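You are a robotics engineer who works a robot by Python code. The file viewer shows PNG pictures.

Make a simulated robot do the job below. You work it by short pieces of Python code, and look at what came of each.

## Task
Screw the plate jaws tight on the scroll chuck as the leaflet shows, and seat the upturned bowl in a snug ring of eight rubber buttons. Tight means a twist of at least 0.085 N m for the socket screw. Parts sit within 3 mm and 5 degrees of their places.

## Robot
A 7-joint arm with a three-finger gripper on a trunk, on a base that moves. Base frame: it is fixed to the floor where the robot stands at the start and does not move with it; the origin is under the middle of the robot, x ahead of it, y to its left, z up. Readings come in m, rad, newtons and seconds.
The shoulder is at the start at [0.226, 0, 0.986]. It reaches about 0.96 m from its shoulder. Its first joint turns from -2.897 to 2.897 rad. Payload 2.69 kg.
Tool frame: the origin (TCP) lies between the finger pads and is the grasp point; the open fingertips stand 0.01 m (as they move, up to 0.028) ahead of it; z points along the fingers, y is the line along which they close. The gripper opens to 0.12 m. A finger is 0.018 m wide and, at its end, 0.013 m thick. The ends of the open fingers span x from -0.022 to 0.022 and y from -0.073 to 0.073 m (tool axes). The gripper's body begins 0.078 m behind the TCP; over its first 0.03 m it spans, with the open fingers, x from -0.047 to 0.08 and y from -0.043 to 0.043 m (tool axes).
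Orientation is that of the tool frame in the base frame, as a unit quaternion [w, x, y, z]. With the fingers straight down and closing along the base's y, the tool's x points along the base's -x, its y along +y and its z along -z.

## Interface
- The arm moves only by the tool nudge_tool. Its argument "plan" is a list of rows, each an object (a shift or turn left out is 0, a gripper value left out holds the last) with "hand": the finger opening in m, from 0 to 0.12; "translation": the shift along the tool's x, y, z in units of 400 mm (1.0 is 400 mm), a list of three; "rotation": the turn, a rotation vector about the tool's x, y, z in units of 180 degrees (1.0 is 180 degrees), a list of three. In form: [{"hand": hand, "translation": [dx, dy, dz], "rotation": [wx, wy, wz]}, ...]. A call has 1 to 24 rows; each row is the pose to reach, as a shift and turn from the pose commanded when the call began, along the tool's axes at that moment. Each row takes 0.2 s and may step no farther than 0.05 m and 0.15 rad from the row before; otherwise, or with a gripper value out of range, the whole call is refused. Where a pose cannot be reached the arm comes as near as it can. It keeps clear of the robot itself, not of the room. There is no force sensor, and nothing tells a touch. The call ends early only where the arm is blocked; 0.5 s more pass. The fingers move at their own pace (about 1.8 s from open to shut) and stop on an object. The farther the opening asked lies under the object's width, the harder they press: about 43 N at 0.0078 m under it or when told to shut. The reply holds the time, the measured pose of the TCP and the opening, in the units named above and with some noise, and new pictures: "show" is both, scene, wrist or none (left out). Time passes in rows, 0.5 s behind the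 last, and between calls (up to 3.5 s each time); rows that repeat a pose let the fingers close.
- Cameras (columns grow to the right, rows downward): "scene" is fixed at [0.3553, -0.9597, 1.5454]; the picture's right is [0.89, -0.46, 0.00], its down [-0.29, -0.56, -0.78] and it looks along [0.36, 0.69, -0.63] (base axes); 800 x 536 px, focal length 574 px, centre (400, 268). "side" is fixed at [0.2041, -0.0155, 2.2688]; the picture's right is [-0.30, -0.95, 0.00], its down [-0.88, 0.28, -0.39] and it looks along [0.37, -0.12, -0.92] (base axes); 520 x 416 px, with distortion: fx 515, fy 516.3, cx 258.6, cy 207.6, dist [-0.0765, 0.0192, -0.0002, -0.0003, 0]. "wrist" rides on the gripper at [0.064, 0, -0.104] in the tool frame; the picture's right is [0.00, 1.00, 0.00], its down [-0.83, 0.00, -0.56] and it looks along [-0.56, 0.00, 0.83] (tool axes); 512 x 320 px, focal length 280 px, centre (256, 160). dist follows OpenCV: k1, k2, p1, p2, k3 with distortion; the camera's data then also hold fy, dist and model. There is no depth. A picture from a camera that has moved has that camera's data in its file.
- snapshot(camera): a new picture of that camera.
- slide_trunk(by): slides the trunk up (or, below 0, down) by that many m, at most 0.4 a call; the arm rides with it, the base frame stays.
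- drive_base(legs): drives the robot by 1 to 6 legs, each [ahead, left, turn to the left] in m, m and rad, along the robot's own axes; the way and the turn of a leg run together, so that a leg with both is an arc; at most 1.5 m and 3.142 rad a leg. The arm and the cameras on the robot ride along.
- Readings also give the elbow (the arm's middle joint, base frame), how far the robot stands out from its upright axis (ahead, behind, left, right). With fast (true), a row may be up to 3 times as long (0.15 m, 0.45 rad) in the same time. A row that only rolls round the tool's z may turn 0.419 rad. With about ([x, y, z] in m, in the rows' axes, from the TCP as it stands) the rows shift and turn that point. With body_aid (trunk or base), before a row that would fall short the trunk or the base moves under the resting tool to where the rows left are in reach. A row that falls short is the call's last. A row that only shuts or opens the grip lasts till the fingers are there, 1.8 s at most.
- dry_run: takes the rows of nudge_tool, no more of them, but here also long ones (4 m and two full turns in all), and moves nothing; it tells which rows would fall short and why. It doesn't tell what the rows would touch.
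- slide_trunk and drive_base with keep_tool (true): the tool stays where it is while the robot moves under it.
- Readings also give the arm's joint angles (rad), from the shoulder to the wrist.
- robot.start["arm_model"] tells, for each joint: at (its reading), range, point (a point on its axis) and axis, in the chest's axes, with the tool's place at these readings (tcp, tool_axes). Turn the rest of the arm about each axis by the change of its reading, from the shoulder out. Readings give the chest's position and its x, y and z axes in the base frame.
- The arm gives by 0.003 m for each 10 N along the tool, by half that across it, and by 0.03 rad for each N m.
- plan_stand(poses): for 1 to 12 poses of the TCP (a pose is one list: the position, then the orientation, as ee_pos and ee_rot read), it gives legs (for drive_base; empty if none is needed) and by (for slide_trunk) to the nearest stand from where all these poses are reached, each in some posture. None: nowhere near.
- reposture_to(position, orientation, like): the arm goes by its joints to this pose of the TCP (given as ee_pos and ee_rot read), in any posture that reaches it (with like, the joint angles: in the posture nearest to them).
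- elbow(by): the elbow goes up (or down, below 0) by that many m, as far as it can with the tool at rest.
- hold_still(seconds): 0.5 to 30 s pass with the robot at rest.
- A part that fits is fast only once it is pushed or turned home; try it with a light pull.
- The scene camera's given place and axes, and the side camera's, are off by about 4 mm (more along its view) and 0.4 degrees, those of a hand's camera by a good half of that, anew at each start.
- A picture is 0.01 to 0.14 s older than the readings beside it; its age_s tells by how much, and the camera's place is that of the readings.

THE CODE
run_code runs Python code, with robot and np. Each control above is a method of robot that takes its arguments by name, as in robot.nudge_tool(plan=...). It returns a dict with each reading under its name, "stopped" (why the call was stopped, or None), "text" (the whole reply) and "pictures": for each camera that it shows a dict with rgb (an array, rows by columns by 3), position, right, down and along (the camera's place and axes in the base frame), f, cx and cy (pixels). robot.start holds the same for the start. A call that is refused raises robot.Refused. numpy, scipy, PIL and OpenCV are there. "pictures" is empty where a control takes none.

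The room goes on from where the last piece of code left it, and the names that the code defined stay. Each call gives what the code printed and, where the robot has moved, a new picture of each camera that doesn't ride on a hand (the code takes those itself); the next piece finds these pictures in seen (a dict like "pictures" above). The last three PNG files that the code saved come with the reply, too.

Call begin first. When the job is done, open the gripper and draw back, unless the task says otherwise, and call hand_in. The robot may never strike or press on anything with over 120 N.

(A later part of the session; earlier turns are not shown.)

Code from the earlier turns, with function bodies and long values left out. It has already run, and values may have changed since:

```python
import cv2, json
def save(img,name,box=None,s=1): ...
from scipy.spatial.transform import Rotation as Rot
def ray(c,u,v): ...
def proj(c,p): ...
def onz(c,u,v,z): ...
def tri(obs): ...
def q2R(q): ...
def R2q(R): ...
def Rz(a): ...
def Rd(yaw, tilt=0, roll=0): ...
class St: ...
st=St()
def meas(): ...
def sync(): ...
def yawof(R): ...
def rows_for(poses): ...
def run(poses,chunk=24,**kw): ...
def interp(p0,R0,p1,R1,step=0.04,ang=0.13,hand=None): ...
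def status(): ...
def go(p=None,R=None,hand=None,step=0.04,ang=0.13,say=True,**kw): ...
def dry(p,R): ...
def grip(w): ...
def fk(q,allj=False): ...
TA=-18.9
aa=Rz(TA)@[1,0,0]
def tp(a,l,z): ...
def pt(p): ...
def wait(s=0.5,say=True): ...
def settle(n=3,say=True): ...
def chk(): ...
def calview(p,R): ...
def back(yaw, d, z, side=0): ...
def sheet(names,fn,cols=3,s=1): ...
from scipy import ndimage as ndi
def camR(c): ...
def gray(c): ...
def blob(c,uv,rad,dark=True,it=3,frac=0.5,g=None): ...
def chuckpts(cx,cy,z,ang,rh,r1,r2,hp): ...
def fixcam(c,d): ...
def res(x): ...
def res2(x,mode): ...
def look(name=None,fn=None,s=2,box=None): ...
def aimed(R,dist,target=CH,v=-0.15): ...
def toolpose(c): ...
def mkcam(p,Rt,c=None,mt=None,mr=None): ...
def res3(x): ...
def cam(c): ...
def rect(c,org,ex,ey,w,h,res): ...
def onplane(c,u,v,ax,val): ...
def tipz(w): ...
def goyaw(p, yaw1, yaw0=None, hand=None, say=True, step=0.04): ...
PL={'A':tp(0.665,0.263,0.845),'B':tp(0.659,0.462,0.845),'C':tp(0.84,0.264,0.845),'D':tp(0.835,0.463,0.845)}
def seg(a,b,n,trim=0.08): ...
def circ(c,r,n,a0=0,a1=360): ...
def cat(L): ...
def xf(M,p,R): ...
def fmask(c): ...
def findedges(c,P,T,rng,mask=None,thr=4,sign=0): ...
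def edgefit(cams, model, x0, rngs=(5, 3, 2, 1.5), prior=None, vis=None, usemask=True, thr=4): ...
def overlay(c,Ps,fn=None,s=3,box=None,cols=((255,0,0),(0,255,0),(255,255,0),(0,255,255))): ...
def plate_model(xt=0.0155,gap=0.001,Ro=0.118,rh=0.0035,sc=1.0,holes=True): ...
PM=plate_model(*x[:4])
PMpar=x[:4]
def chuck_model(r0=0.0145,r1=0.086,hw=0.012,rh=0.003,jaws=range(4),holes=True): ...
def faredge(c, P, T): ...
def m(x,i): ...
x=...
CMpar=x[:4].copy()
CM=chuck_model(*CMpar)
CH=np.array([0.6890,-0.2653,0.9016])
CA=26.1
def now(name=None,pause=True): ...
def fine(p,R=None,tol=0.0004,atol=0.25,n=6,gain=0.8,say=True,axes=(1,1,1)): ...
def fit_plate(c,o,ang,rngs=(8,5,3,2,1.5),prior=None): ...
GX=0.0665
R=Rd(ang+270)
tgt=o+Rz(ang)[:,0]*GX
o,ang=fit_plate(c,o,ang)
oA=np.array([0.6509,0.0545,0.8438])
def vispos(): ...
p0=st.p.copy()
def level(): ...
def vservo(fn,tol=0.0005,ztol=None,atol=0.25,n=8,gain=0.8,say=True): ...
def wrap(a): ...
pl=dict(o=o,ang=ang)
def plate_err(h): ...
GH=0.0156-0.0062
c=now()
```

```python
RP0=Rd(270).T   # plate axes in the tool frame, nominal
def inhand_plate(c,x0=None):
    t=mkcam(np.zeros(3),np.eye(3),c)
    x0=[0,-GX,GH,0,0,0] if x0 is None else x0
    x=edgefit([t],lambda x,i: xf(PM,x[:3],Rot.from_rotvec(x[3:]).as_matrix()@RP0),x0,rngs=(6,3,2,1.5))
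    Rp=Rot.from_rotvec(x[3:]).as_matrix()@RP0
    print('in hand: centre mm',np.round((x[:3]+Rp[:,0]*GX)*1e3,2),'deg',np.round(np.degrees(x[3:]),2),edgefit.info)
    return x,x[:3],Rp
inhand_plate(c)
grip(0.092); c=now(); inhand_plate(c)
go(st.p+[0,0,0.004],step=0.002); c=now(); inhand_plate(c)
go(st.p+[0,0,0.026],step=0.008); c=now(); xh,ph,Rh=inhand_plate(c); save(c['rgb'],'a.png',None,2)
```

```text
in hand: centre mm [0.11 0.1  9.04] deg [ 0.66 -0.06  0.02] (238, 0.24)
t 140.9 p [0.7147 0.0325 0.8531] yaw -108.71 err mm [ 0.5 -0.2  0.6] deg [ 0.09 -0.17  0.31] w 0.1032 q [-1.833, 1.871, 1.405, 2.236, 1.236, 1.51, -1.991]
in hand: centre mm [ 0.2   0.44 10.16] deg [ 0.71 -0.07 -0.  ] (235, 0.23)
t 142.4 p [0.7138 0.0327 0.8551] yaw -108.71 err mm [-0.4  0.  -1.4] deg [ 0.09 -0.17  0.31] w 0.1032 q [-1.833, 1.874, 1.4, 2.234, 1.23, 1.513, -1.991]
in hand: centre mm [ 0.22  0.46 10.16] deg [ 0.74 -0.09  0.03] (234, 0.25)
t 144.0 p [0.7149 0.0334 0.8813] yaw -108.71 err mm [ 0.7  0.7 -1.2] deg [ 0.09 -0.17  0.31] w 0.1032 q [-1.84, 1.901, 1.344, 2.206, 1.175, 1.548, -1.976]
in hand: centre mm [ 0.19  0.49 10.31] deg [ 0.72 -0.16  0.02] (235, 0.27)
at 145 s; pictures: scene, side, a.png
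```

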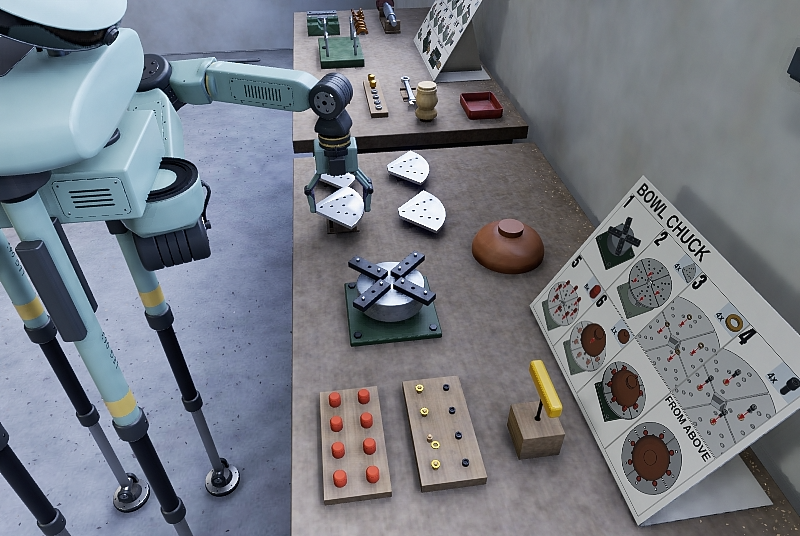

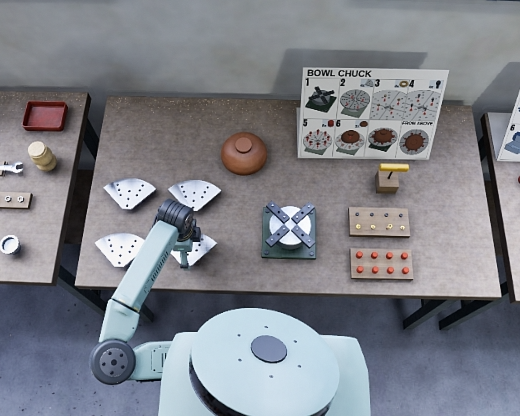

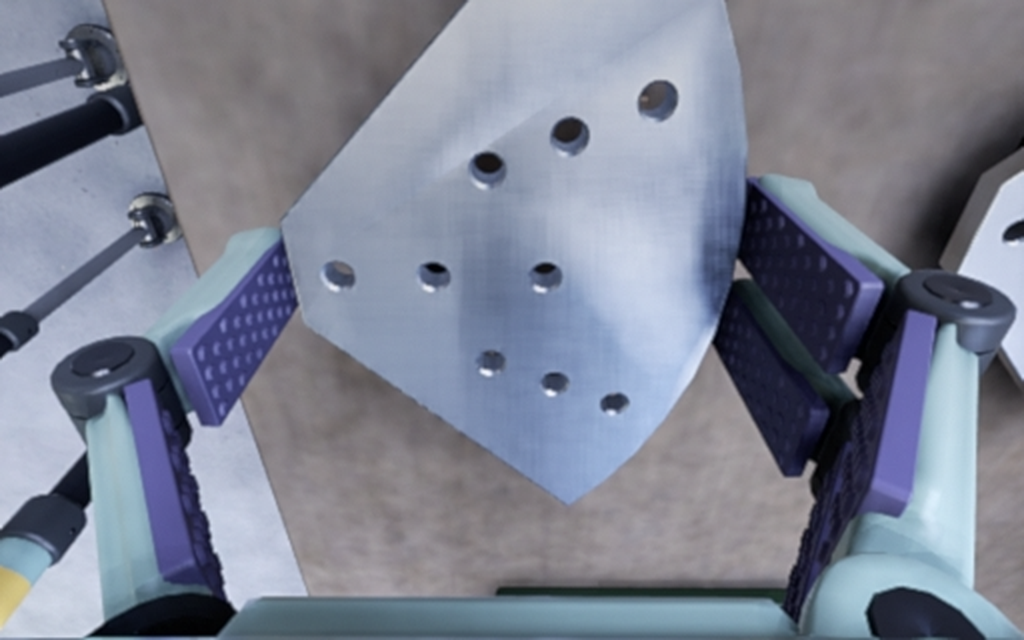

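```python
def jawdir(k): return Rz(CA+90*k)[:,0]
def polymask(c,P,dil=4):
    m=np.zeros(c['rgb'].shape[:2],np.uint8); d=(P-c['position'])@c['along']
    cv2.fillConvexPoly(m,cv2.convexHull(np.clip(proj(c,P[d>0.01]),-3000,3000).astype(np.int32)),1); return ndi.binary_dilation(m>0,iterations=dil)
def inmask(c,m,P):
    uv=proj(c,P); return m[np.clip(uv[:,1].astype(int),0,319),np.clip(uv[:,0].astype(int),0,511)]
k=3; yaw=CA+90*k+270-360
go(st.p+[0,0,0.09],say=False); st.yaw=TA+270
tg_=CH+jawdir(k)*GX
goyaw([*tg_[:2],0.97],yaw); go([*tg_[:2],0.938],step=0.01)
c=now(); xh,ph,Rh=inhand_plate(c,xh)
overlay(c,[xf(CM,CH,Rz(CA))[0]],'a.png',3)
```

```text
t 147.9 p [ 0.7154 -0.327   0.9706] yaw -153.99 err mm [-2.9 -2.   0.6] deg [ 0.2   0.16 -0.08] w 0.1032 q [-0.785, 2.002, 1.272, 1.897, 1.063, 1.691, -1.995]
t 149.3 p [ 0.7196 -0.3247  0.9369] yaw -153.87 err mm [ 1.3  0.3 -1.1] deg [0.2  0.16 0.03] w 0.1032 q [-0.798, 1.965, 1.325, 1.944, 1.11, 1.642, -2.0]
in hand: centre mm [ 0.25  0.4  10.07] deg [ 0.76 -0.27  0.26] (235, 0.39)
at 150 s; pictures: scene, side, a.png
```

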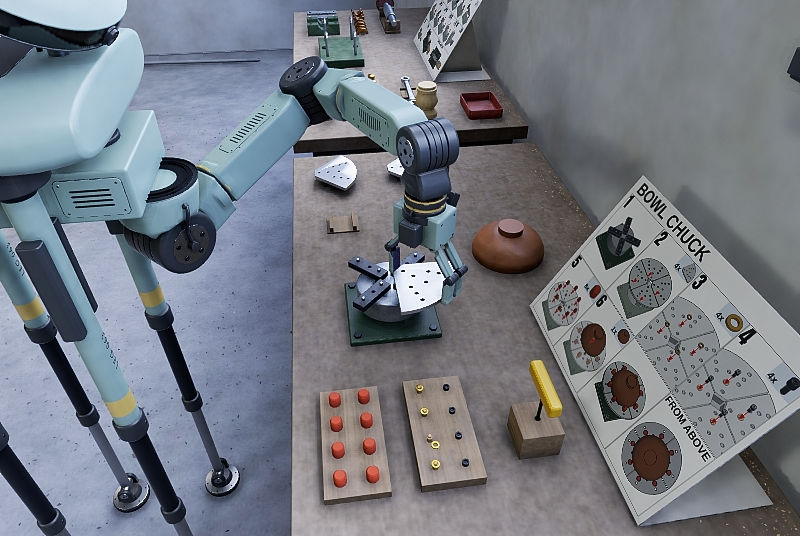

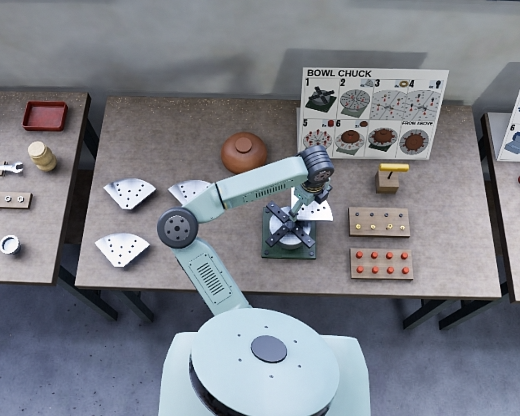

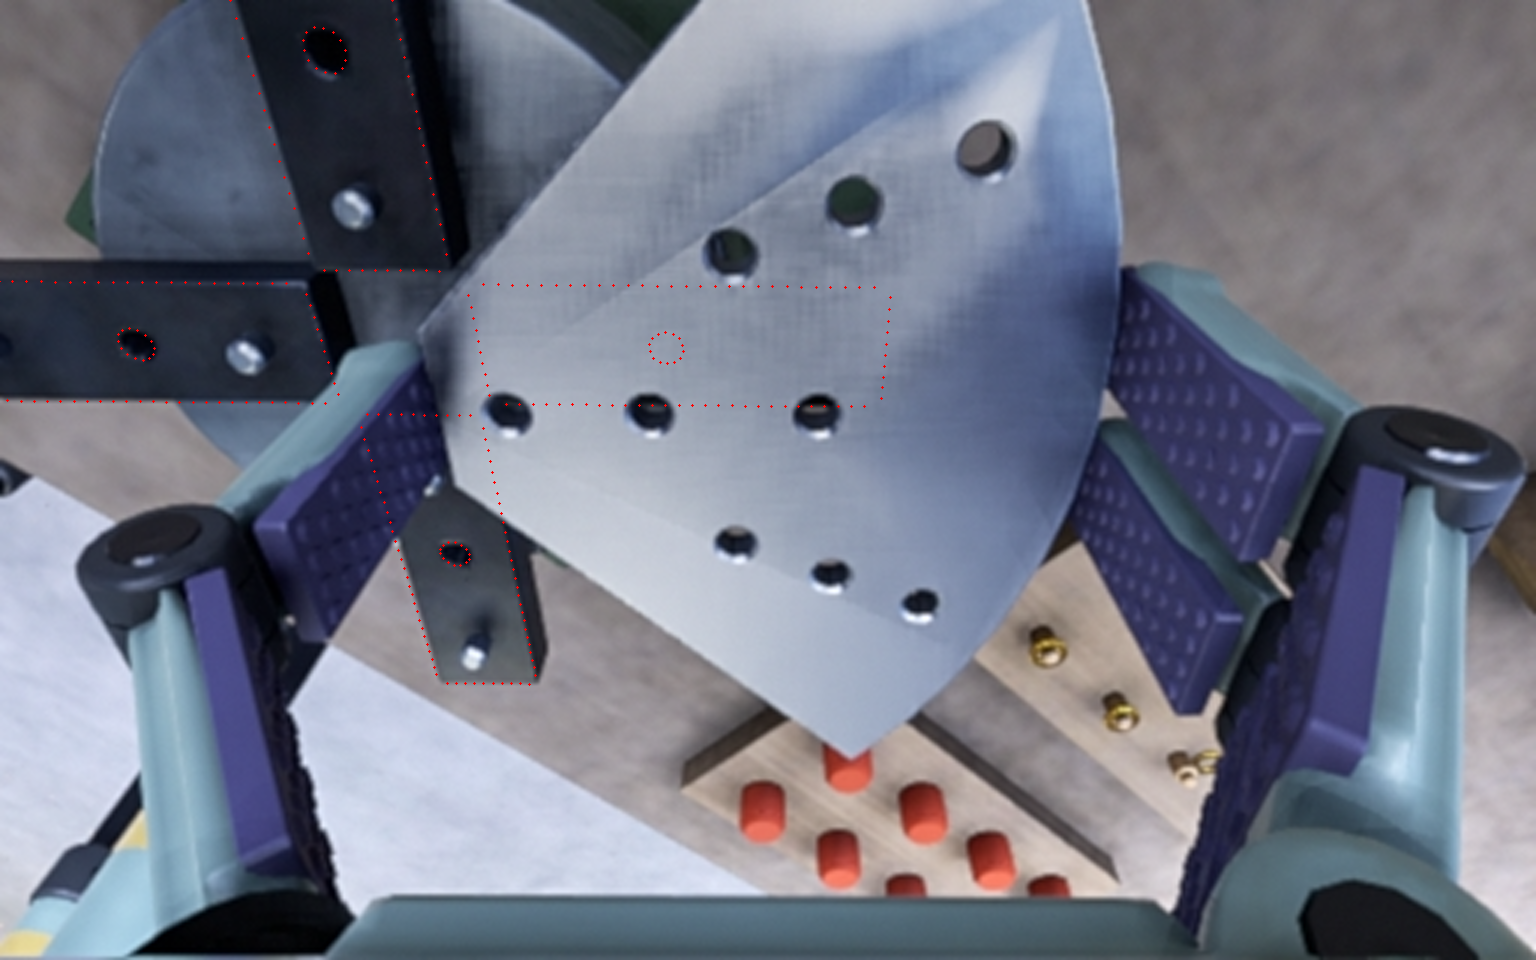

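```python
placed=[]
PT_=0.008
POUT=plate_model(*PMpar,holes=False)[0]
def held_plate(c):
    o=c['p']+c['R']@ph; ang=np.degrees(np.arctan2(*(c['R']@Rh[:,0])[[1,0]]))
    return fit_plate(c,o,ang,rngs=(4,2,1.5))
def scene_model(skip=None):
    L=[chuck_model(*CMpar,jaws=[j for j in range(4) if j not in placed and j!=skip])] if len([j for j in range(4) if j not in placed and j!=skip]) else []
    for j in placed: L.append(xf(PM,[0,0,PT_],Rz(90*j)))
    return cat(L)
def fit_chuck(c,skip=None,extra=None,rngs=(4,2.5,1.5),pri=(0.0007,0.0007,0.0007,0.2)):
    M=scene_model(skip); m=np.zeros((320,512),bool) if extra is None else extra
    mp=np.zeros((320,512),bool)
    for j in placed: mp|=polymask(c,xf((POUT,POUT),CH+[0,0,PT_],Rz(CA+90*j))[0],3)
    low=M[0][:,2]<0.004
    def vis(c,P,T): return ~inmask(c,m,P)&(~low|(~inmask(c,mp,P)&faredge(c,P,T)))
    x=edgefit([c],lambda x,i: xf(M,x[:3],Rz(x[3])),list(CH)+[CA],rngs=rngs,vis=vis,prior=pri); 
    return x[:3],x[3],M
def place_err(k,h,say=False):
    def fn():
        c=now(pause=False); o,ang=held_plate(c); P=xf((POUT,POUT),o,Rz(ang))[0]
        m=polymask(c,np.concatenate([P,P-[0,0,PT_]]))
        oc,ac,M=fit_chuck(c,k,m); pl.update(c=c,show=[xf(M,oc,Rz(ac))[0],xf(PM,o,Rz(ang))[0]])
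        e=oc+Rz(ac+90*k)[:,0]*0.05+[0,0,PT_+h]-(o+Rz(ang)[:,0]*0.05); da=wrap(ac+90*k-ang)
        pl['e']=e
        if say: print('chuck seen at',np.round((oc-CH)*1e3,1),'%.2f'%(ac-CA),'err',np.round(e*1e3,2),'%.2f'%da,'cmd z %.4f'%st.p[2],edgefit.info)
        return e,da
    return fn
vservo(place_err(k,0.008,True),tol=0.00035,ztol=0.0007,atol=0.3,n=10)
overlay(pl['c'],pl['show'],'a.png',3)
```

```text
chuck seen at [ 0.3 -0.4 -0.2] -0.12 err [ -0.95  -0.89 -10.28] -0.00 cmd z 0.9380 (99, 0.09)
chuck seen at [-0.4  0.2  0.3] -0.09 err [0.47 0.24 0.82] 0.20 cmd z 0.9277 (94, 0.11)
chuck seen at [-0.4 -0.4 -0.6] -0.19 err [-1.08  1.13  0.25] 0.17 cmd z 0.9284 (95, 0.14)
chuck seen at [-0.2 -0.7  1.2] -0.07 err [-0.75 -0.16 -0.86] 0.15 cmd z 0.9286 (96, 0.1)
chuck seen at [0.  0.6 0.2] -0.12 err [ 0.12 -0.62  0.15] 0.20 cmd z 0.9279 (96, 0.08)
chuck seen at [ 0.1 -1.2  0.2] -0.10 err [ 0.41 -0.14 -0.44] -0.75 cmd z 0.9280 (94, 0.12)
chuck seen at [-0.4 -0.   0.2] -0.03 err [-0.48  0.65  0.48] 0.50 cmd z 0.9277 (94, 0.09)
chuck seen at [0.5 0.  0.6] 0.02 err [0.56 0.41 0.26] 0.01 cmd z 0.9280 (95, 0.12)
chuck seen at [ 0.3 -0.2 -0.8] -0.09 err [-0.15 -0.42 -0.06] -0.07 cmd z 0.9283 (94, 0.11)
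chuck seen at [-0.5 -0.9  0.1] -0.02 err [ 0.17  0.53 -0.24] -0.02 cmd z 0.9282 (94, 0.08)
chuck seen at [-0.4 -0.9  0.1] -0.03 err [ 0.1   0.45 -0.35] -0.08 cmd z 0.9280 (94, 0.09)
servo 10 left mm [ 0.1   0.45 -0.35] deg -0.08 (94, 0.09)
at 155 s; pictures: scene, side, a.png
```

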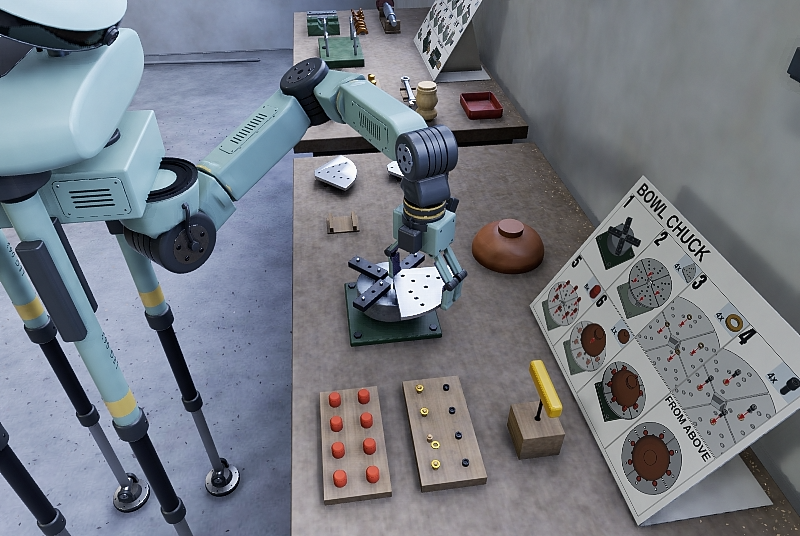

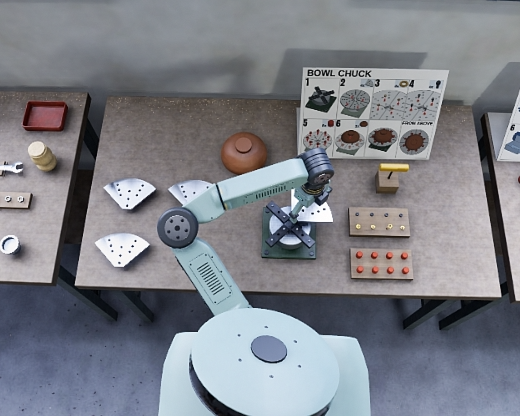

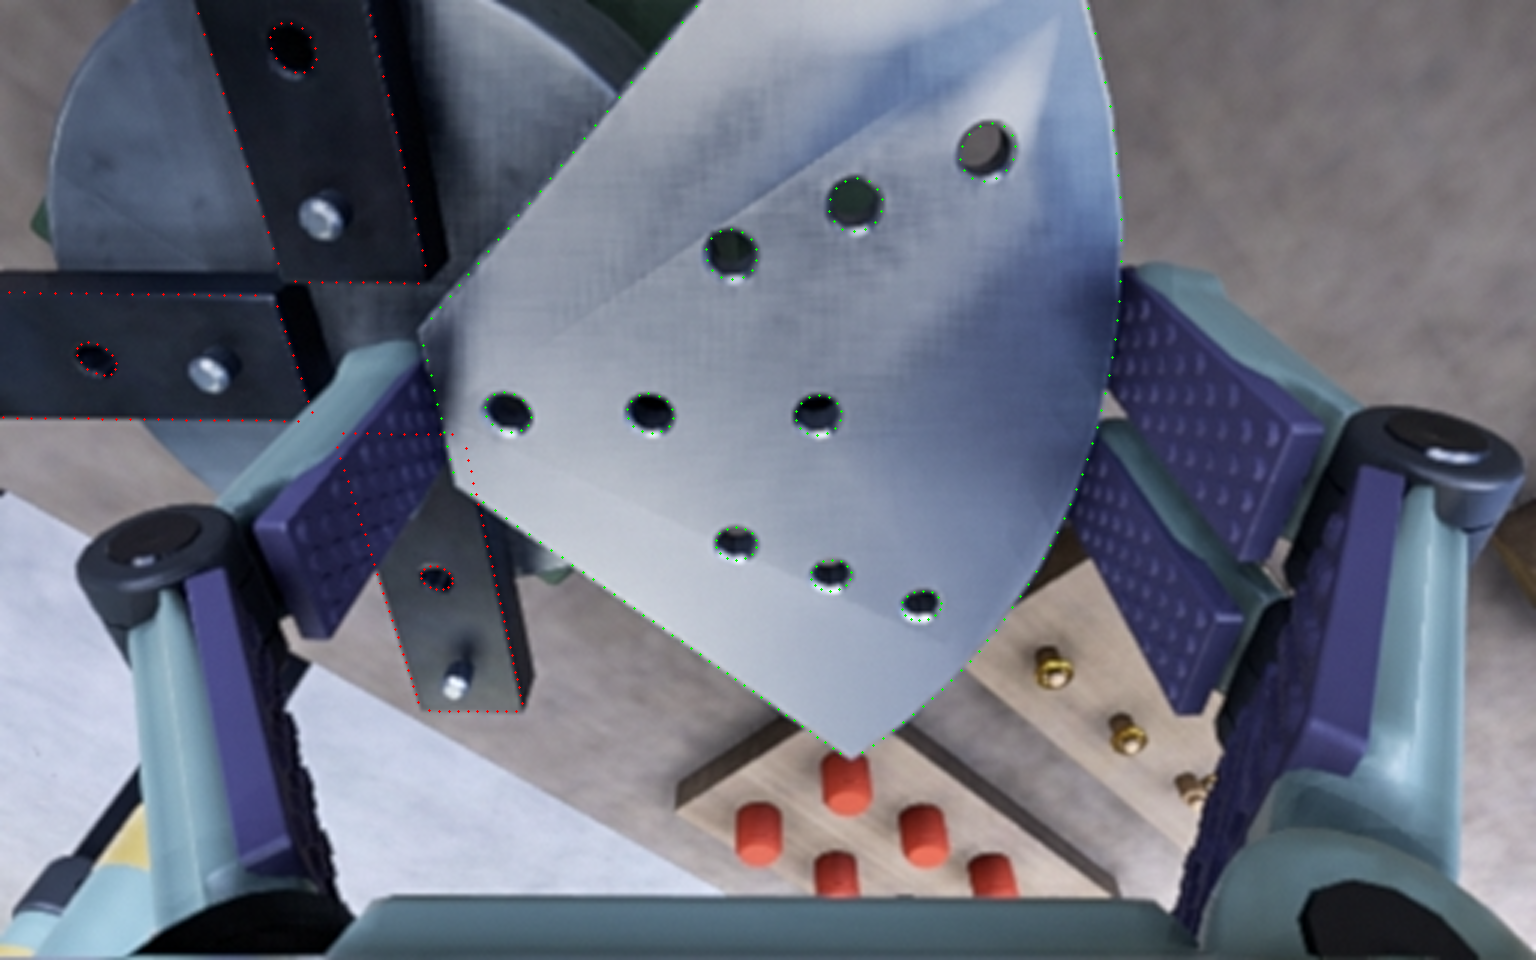

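```python
def lower_plate(k,steps=(0.002,0.002,0.002,0.002,0.001)):
    f=place_err(k,0.0,True); e,da=f()
    for dz in steps:
        go(st.p+[e[0]*0.4,e[1]*0.4,-dz],say=False); e,da=f(); inhand_plate(pl['c'],xh)
    overlay(pl['c'],pl['show'],'a.png',3); return e
lower_plate(k)
```

```text
chuck seen at [-0.4 -0.9  0.1] -0.03 err [ 0.15  0.5  -8.26] -0.05 cmd z 0.9280 (94, 0.1)
chuck seen at [-1.6 -0.1  0.3] -0.04 err [ 0.14  0.27 -6.42] -0.08 cmd z 0.9260 (94, 0.11)
in hand: centre mm [ 0.25  0.41 10.04] deg [ 0.67 -0.29  0.19] (237, 0.36)
chuck seen at [-0.5 -0.1  0. ] -0.08 err [-0.1   0.07 -3.84] -0.21 cmd z 0.9240 (93, 0.08)
in hand: centre mm [ 0.28  0.39 10.07] deg [ 0.65 -0.31  0.22] (236, 0.4)
chuck seen at [-0.6  0.2 -0.3] -0.04 err [ 0.28 -0.39 -1.96] -0.18 cmd z 0.9220 (92, 0.09)
in hand: centre mm [ 0.26  0.43 10.05] deg [ 0.73 -0.31  0.17] (238, 0.38)
chuck seen at [-1.   0.3 -0.6] -0.00 err [ 0.41  0.02 -0.28] 0.05 cmd z 0.9200 (92, 0.12)
in hand: centre mm [ 0.29  0.41 10.13] deg [ 0.59 -0.41  0.2 ] (238, 0.43)
chuck seen at [-1.   0.3 -0.4] -0.04 err [ 0.5  -0.02 -0.12] 0.00 cmd z 0.9190 (92, 0.12)
in hand: centre mm [ 0.29  0.42 10.12] deg [ 0.65 -0.4   0.2 ] (237, 0.43)
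at 158 s; pictures: scene, side, a.png
```

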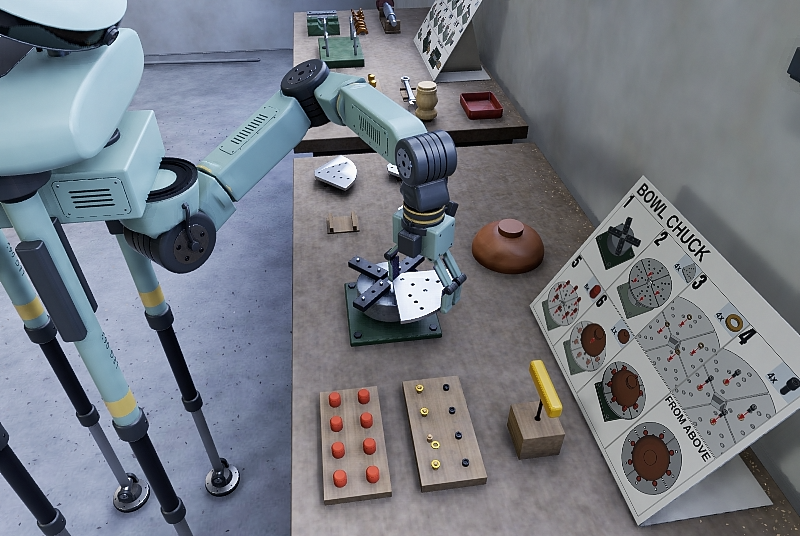

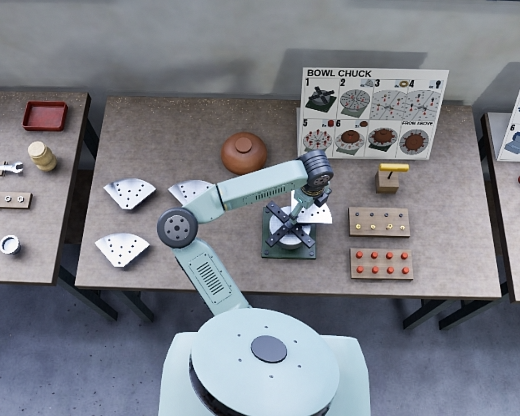

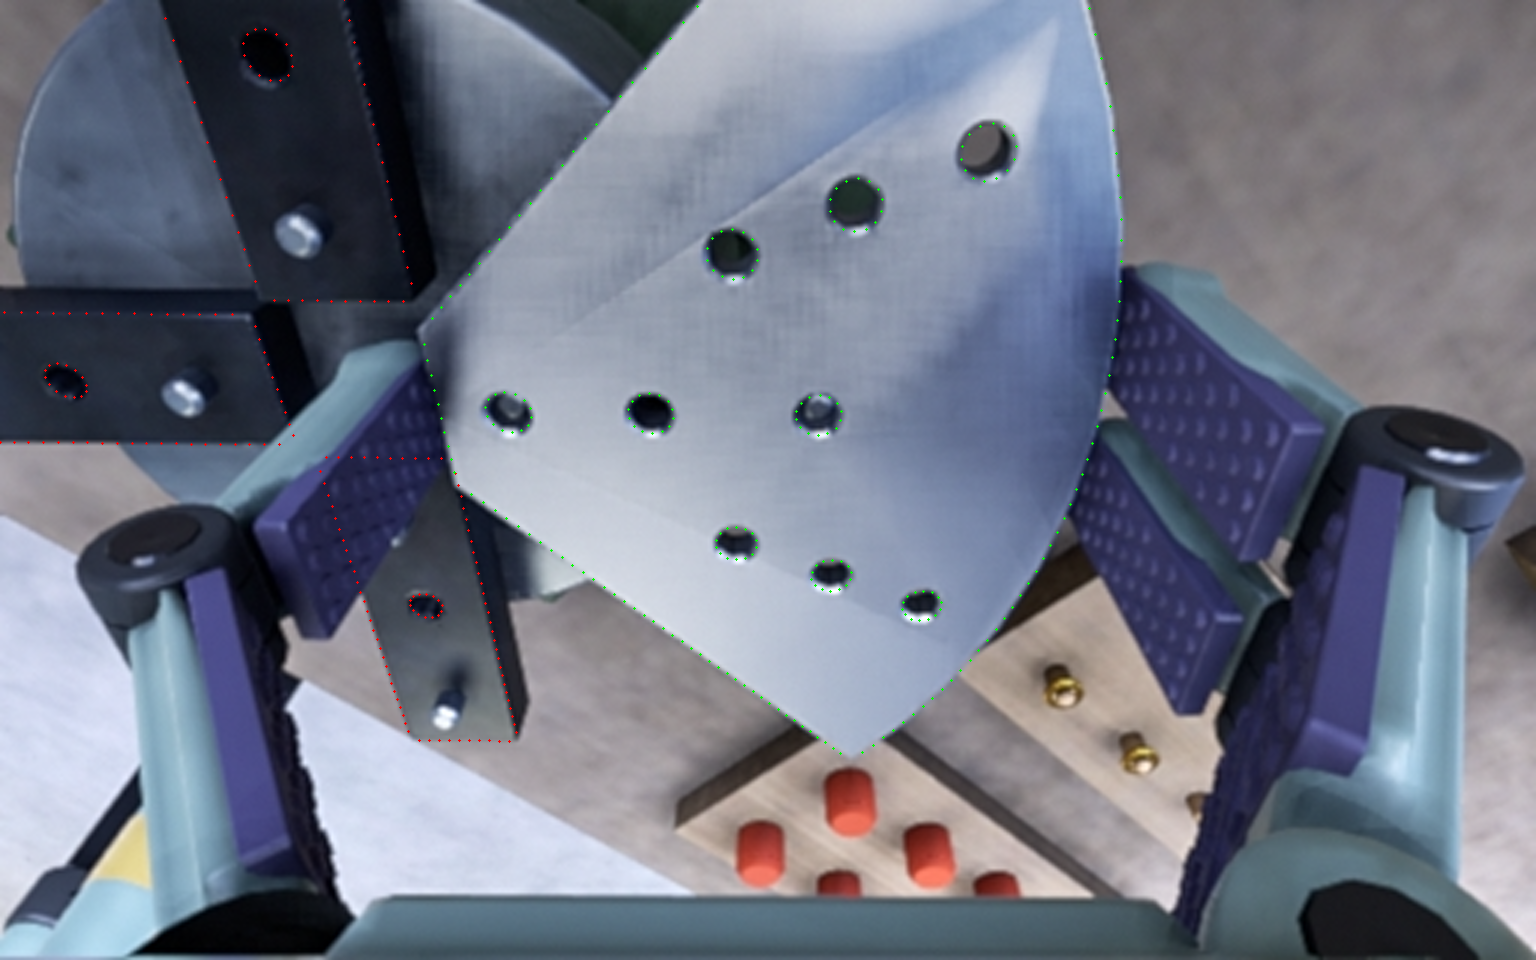

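```python
def release_plate(k):
    f=place_err(k,0.0,True)
    go(st.p-[0,0,0.0015],say=False); f()
    go(st.p+[0,0,0.001],say=False)
    grip(0.112); f()
    go(st.p+[0,0,0.012],step=0.004,say=False); go(st.p+[0,0,0.03],hand=0.12,say=False)
    c=now(); o,ang=fit_plate(c,CH+[0,0,PT_],CA+90*k,rngs=(4,2,1.5)); P=xf((POUT,POUT),o,Rz(ang))[0]
    oc,ac,M=fit_chuck(c,k,polymask(c,np.concatenate([P,P-[0,0,PT_]])))
    print('seat: off mm',np.round((o-oc-[0,0,PT_])*1e3,2),'deg %.2f'%wrap(ang-ac-90*k))
    placed.append(k); save(c['rgb'],'a.png',None,2)
release_plate(k)
def to_plate(name):
    o=PL[name]-aa*GX; pl.update(o=np.array([o[0],o[1],0.8438]),ang=TA)
    go([*st.p[:2],0.98],say=False)
    goyaw([*PL[name][:2],0.96],TA+270,say=False); go([*PL[name][:2],0.90]); print(st.r['elbow'])
    c=now(); pl['o'],pl['ang']=fit_plate(c,pl['o'],pl['ang'],rngs=(14,10,6,3,2,1.5)); print(pl['o'],pl['ang'],edgefit.info)
    overlay(c,[xf(PM,pl['o'],Rz(pl['ang']))[0]],'b.png',2)
to_plate('C')
```

```text
chuck seen at [-0.9  0.1 -0.2] -0.08 err [ 0.53 -0.26  0.13] -0.05 cmd z 0.9175 (94, 0.1)
t 159.1 p [ 0.7179 -0.3228  0.9176] yaw -153.65 err mm [ 0.8  1.6 -0.9] deg [-0.22 -0.05  0.13] w 0.1124 q [-0.806, 1.95, 1.354, 1.983, 1.141, 1.604, -2.018]
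chuck seen at [ 0.   0.3 -0.2] -0.12 err [ 0.27 -0.69 -0.3 ] -0.32 cmd z 0.9185 (93, 0.14)
seat: off mm [-0.23  0.35  0.44] deg 0.01
t 165.7 p [ 0.879  -0.0215  0.8991] yaw -108.55 err mm [-1.2  0.8 -0.9] deg [0.25 0.04 0.35] w 0.12 q [-1.325, 1.85, 1.436, 1.672, 1.281, 1.676, -1.958]
[0.588, 0.186, 1.0878]
[ 0.8213 -0.0043  0.8437] -18.82911782631865 (247, 0.14)
at 166 s; pictures: scene, side, a.png, b.png
```

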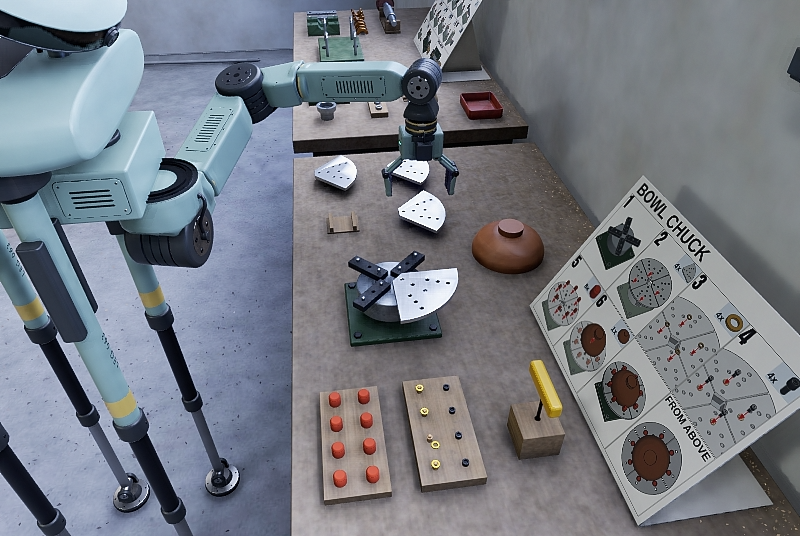

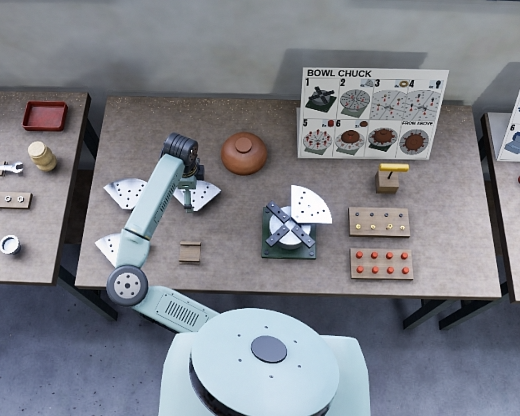

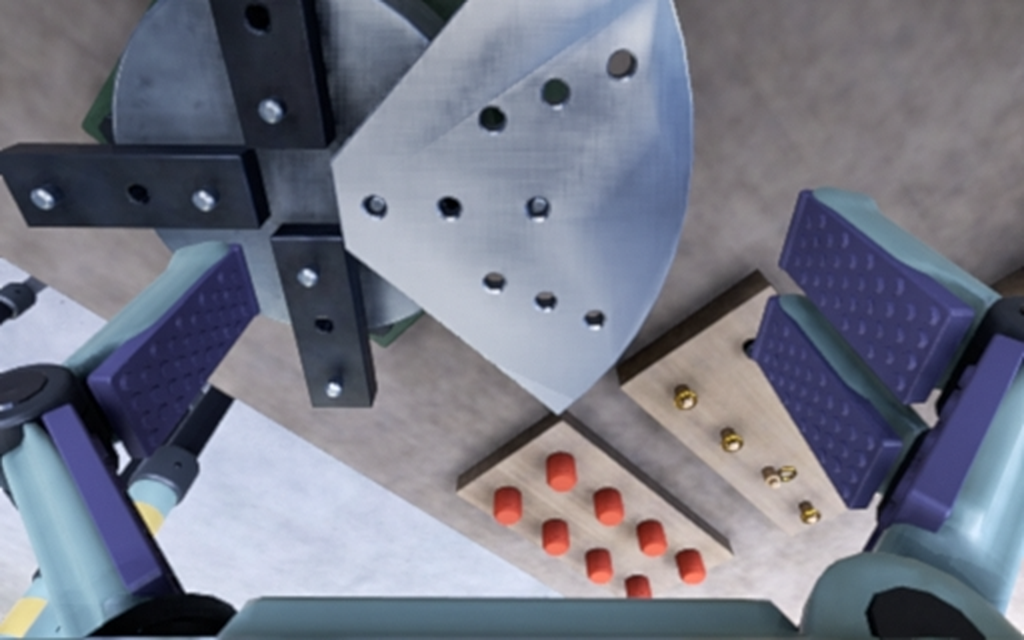

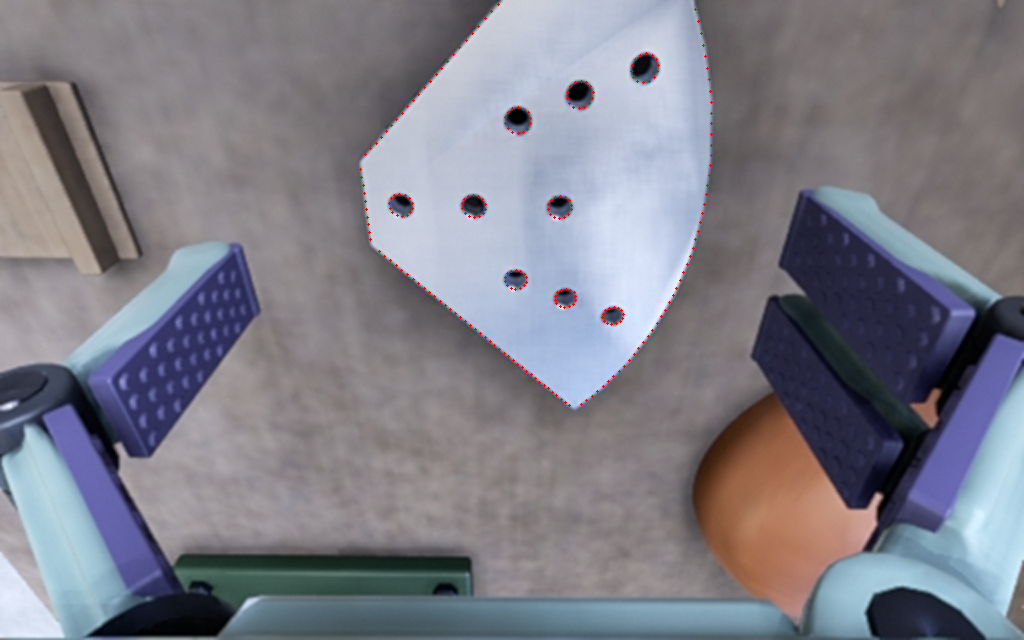

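```python
GH=0.0088
def pick_plate():
    global xh,ph,Rh
    tgt=pl['o']+Rz(pl['ang'])[:,0]*GX
    go([*tgt[:2],0.868],step=0.015,say=False)
    if vservo(plate_err(0.02),tol=0.001,ztol=0.002) is None: return False
    if vservo(plate_err(GH),tol=0.0006,n=6) is None: return False
    grip(0.106); grip(0.092)
    go(st.p+[0,0,0.03],step=0.008); c=now(); xh,ph,Rh=inhand_plate(c)
    return abs(st.r['gripper_width']-0.1032)<0.002 and xh[2]<0.0125
def carry_plate(k):
    global xh,ph,Rh
    yaw=CA+90*k+270-360; tg_=CH+jawdir(k)*GX
    go([*st.p[:2],0.975],say=False)
    goyaw([*tg_[:2],0.975],yaw); go([*tg_[:2],0.938],step=0.01)
    c=now(); xh,ph,Rh=inhand_plate(c,xh)
    vservo(place_err(k,0.0105,True),tol=0.00045,ztol=0.001,atol=0.35,n=10)
    overlay(pl['c'],pl['show'],'a.png',3)
k=2
if pick_plate(): carry_plate(k)
```

```text
servo 4 left mm [ 0.17 -0.06 -0.81] deg -0.19 (249, 0.23)
servo 3 left mm [ 0.2  -0.08 -0.06] deg 0.23 (250, 0.3)
t 171.8 p [ 0.885  -0.0255  0.8532] yaw -109.22 err mm [ 0.3 -0.1  1.3] deg [0.28 0.2  0.04] w 0.1062 q [-1.312, 1.794, 1.506, 1.698, 1.344, 1.609, -1.963]
t 172.8 p [ 0.885  -0.0255  0.8533] yaw -109.22 err mm [ 0.3 -0.1  1.4] deg [0.25 0.04 0.04] w 0.1028 q [-1.312, 1.794, 1.506, 1.698, 1.344, 1.609, -1.963]
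t 174.1 p [ 0.8864 -0.0245  0.8809] yaw -109.22 err mm [ 1.7  0.9 -1. ] deg [0.28 0.2  0.04] w 0.1028 q [-1.309, 1.831, 1.47, 1.665, 1.304, 1.648, -1.946]
in hand: centre mm [0.04 0.44 9.05] deg [ 0.36 -0.31 -0.26] (239, 0.21)
t 179.7 p [ 0.6297 -0.2963  0.9736] yaw 116.15 err mm [ 0.4 -1.7 -1.4] deg [-0.16 -0.04  0.05] w 0.1028 q [-0.824, 1.864, 1.049, 2.157, 1.026, 1.806, -0.698]
t 180.9 p [ 0.6309 -0.2956  0.9381] yaw 116.40 err mm [ 1.6 -1.   0.1] deg [-0.45  0.15  0.3 ] w 0.1028 q [-0.833, 1.822, 1.117, 2.217, 1.091, 1.756, -0.71]
in hand: centre mm [0.25 0.2  8.88] deg [ 0.09 -0.42 -0.28] (231, 0.39)
chuck seen at [ 0.2  1.2 -0.9] 0.07 err [-0.73  2.55 -9.65] -0.55 cmd z 0.9380 (119, 0.29)
chuck seen at [-0.5  0.9 -0.3] 0.05 err [ 0.42 -2.09  0.52] -0.24 cmd z 0.9283 (134, 0.22)
chuck seen at [-0.3  0.4 -0.3] 0.02 err [0.16 0.25 0.12] -0.27 cmd z 0.9288 (138, 0.19)
servo 2 left mm [0.16 0.25 0.12] deg -0.27 (138, 0.19)
at 183 s; pictures: scene, side, a.png
```

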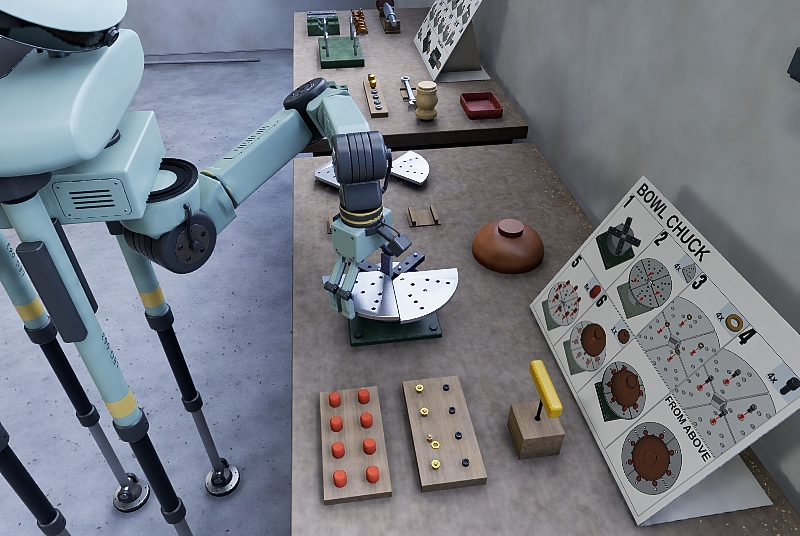

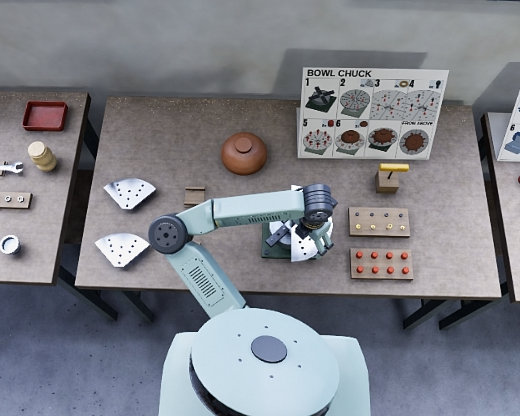

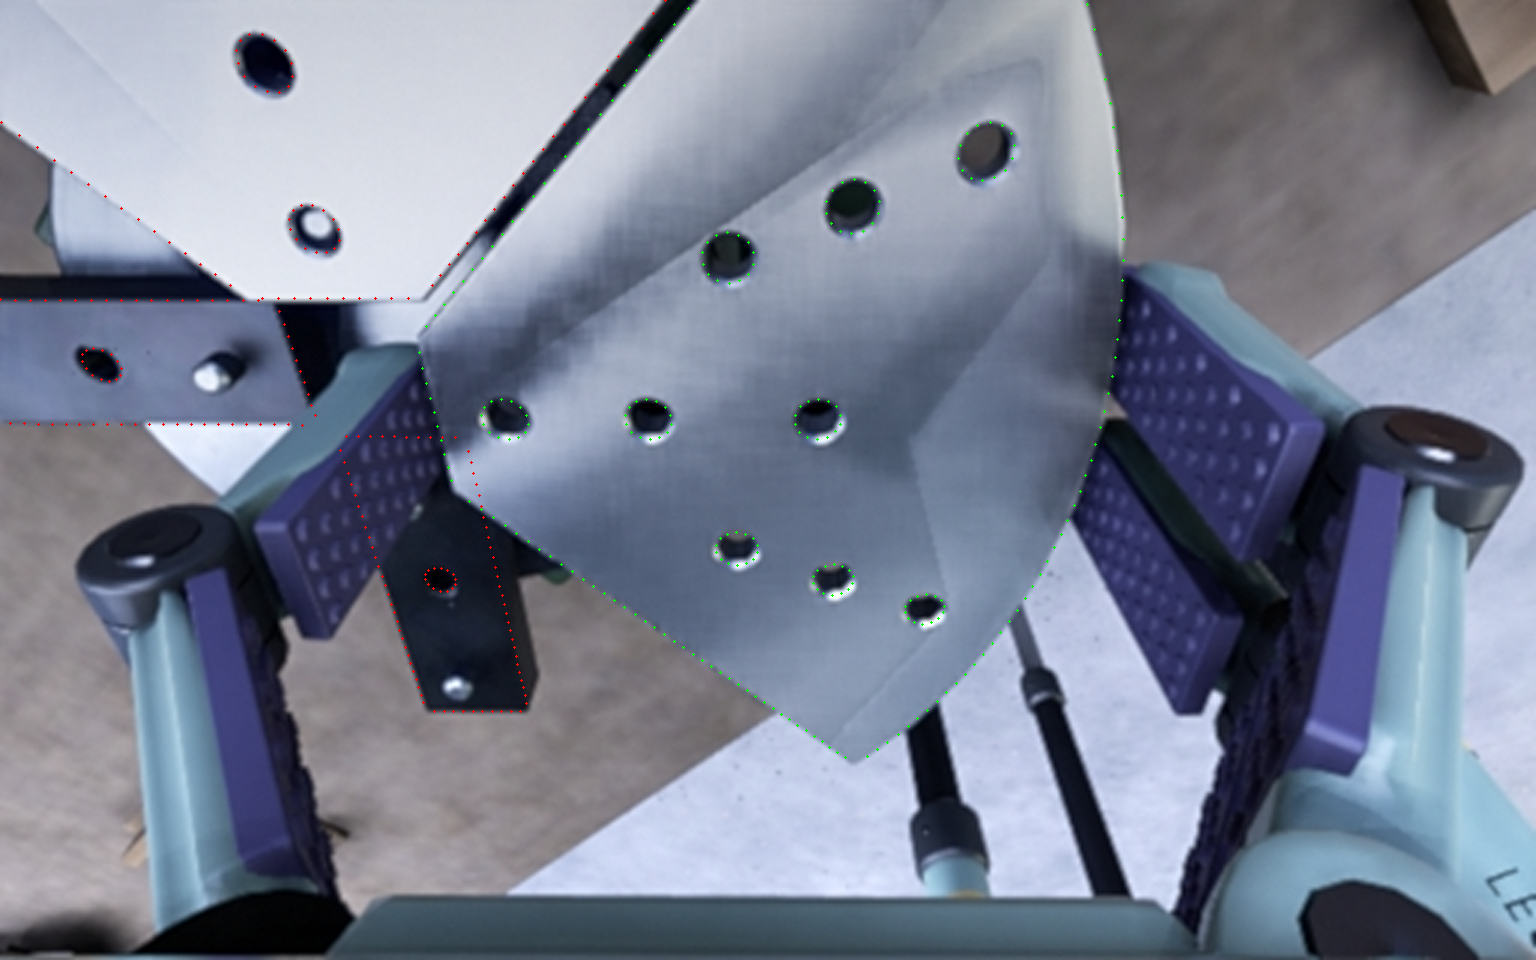

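```python
e=lower_plate(k,(0.0025,0.002,0.002,0.002,0.002,0.001))
```

```text
chuck seen at [-0.3  0.4 -0.3] 0.02 err [  0.14   0.23 -10.36] -0.26 cmd z 0.9288 (138, 0.19)
chuck seen at [-0.1  0.1  0.6] 0.03 err [-0.02  0.02 -8.39] -0.24 cmd z 0.9263 (136, 0.24)
in hand: centre mm [0.24 0.2  8.74] deg [ 0.26 -0.35 -0.33] (234, 0.34)
chuck seen at [-1.1  1.9 -0.8] 0.07 err [-0.01  0.06 -6.6 ] -0.32 cmd z 0.9243 (135, 0.19)
in hand: centre mm [0.22 0.22 8.73] deg [ 0.29 -0.33 -0.39] (234, 0.36)
chuck seen at [ 0.2  0.3 -0.4] -0.04 err [-0.33 -0.15 -4.48] 0.13 cmd z 0.9223 (133, 0.19)
in hand: centre mm [0.23 0.23 8.69] deg [ 0.37 -0.32 -0.38] (233, 0.35)
chuck seen at [-0.8  1.2 -0.9] 0.06 err [-0.1  -0.04 -2.78] 0.24 cmd z 0.9203 (134, 0.21)
in hand: centre mm [0.22 0.21 8.71] deg [ 0.28 -0.33 -0.37] (233, 0.36)
chuck seen at [ 0.   0.7 -0.6] 0.10 err [-0.04  0.02 -1.26] 0.25 cmd z 0.9183 (132, 0.21)
in hand: centre mm [0.22 0.23 8.75] deg [ 0.29 -0.36 -0.38] (233, 0.35)
chuck seen at [ 0.   0.6 -0.7] 0.09 err [-0.07 -0.02 -1.21] 0.22 cmd z 0.9173 (131, 0.21)
in hand: centre mm [0.22 0.21 8.75] deg [ 0.27 -0.34 -0.37] (234, 0.32)
at 186 s; pictures: scene, side, a.png
```

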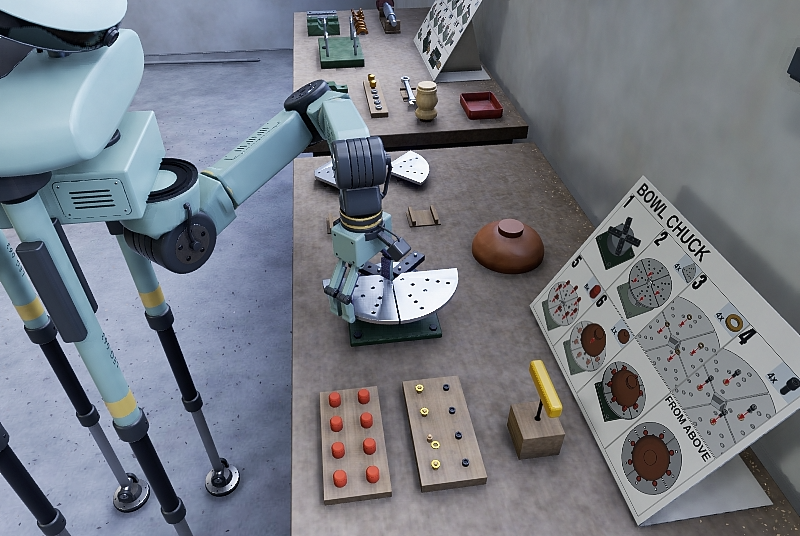

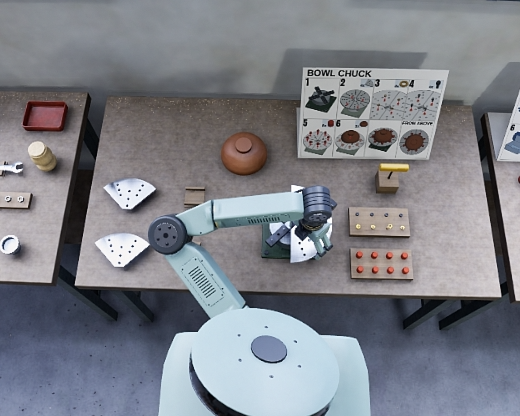

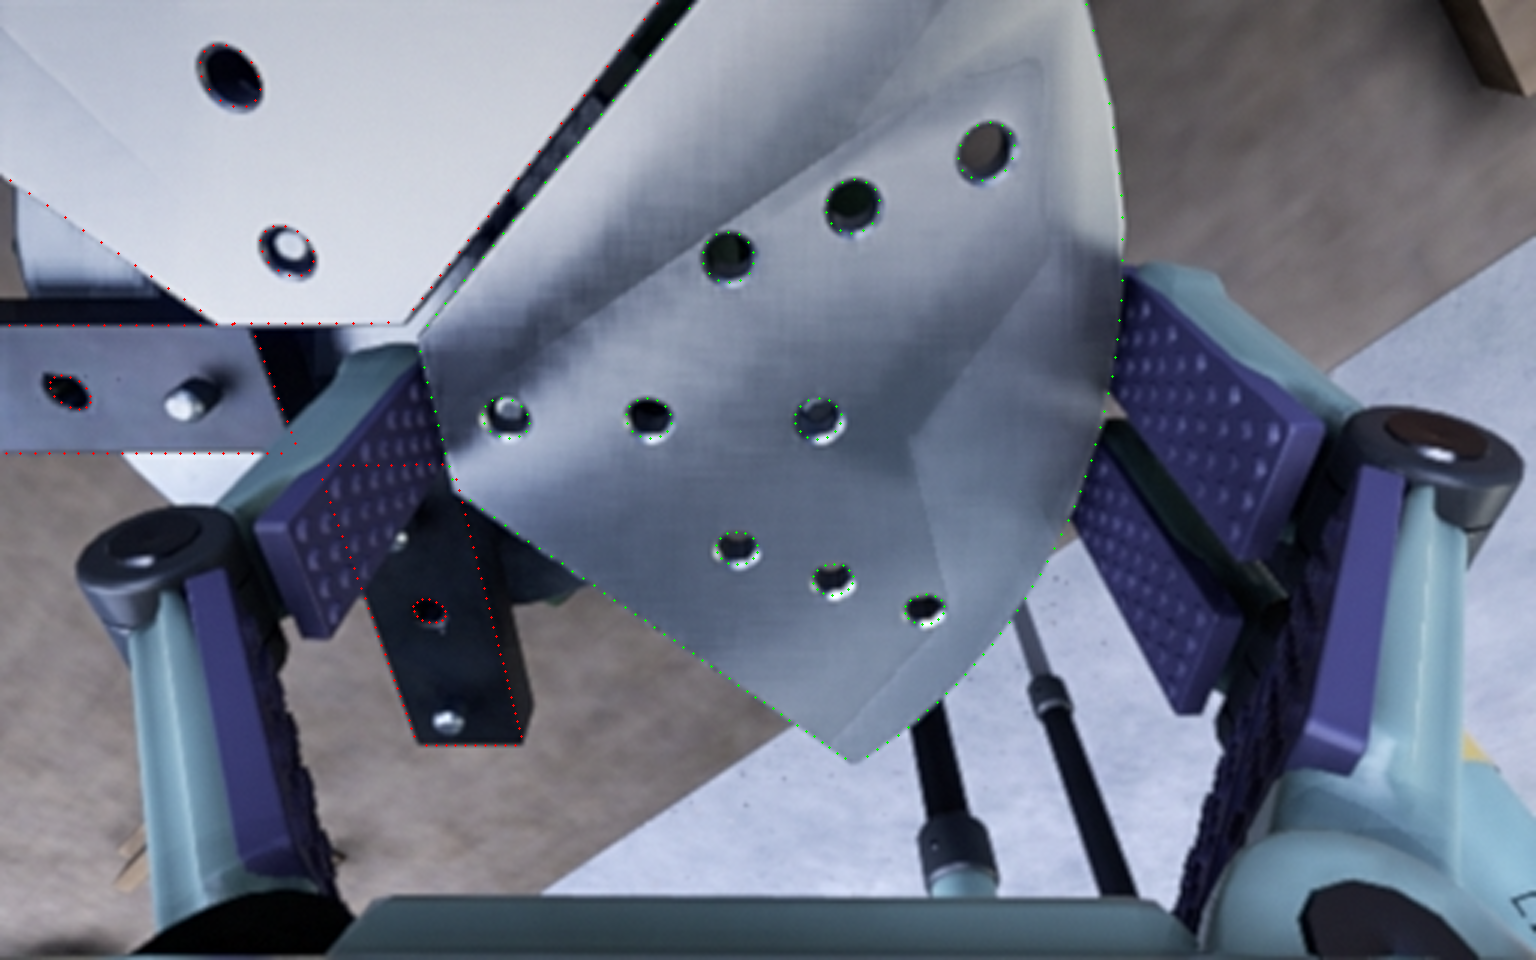

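```python
release_plate(k); to_plate('B')
```

```text
chuck seen at [ 0.   0.7 -0.8] 0.03 err [-0.12 -0.13 -0.63] 0.28 cmd z 0.9158 (131, 0.18)
t 187.0 p [ 0.6306 -0.2915  0.916 ] yaw 115.48 err mm [ 1.9  2.1 -0.8] deg [-0.1   0.06  0.01] w 0.1124 q [-0.84, 1.798, 1.161, 2.253, 1.133, 1.731, -0.702]
chuck seen at [-0.   2.5 -0.8] 0.06 err [-0.15 -0.13 -0.53] 0.25 cmd z 0.9168 (134, 0.21)
seat: off mm [ 0.15 -0.41  1.22] deg -0.15
t 195.0 p [0.7731 0.2236 0.8954] yaw -108.87 err mm [-0.  -0.  -4.6] deg [-0.13  0.19  0.03] w 0.1198 q [-1.864, 1.831, 1.428, 1.695, 1.292, 1.679, -1.436]
[0.4184, 0.2602, 1.0837]
[0.7162 0.2433 0.8432] -18.832535938634322 (241, 0.24)
at 195 s; pictures: scene, side, a.png, b.png
```

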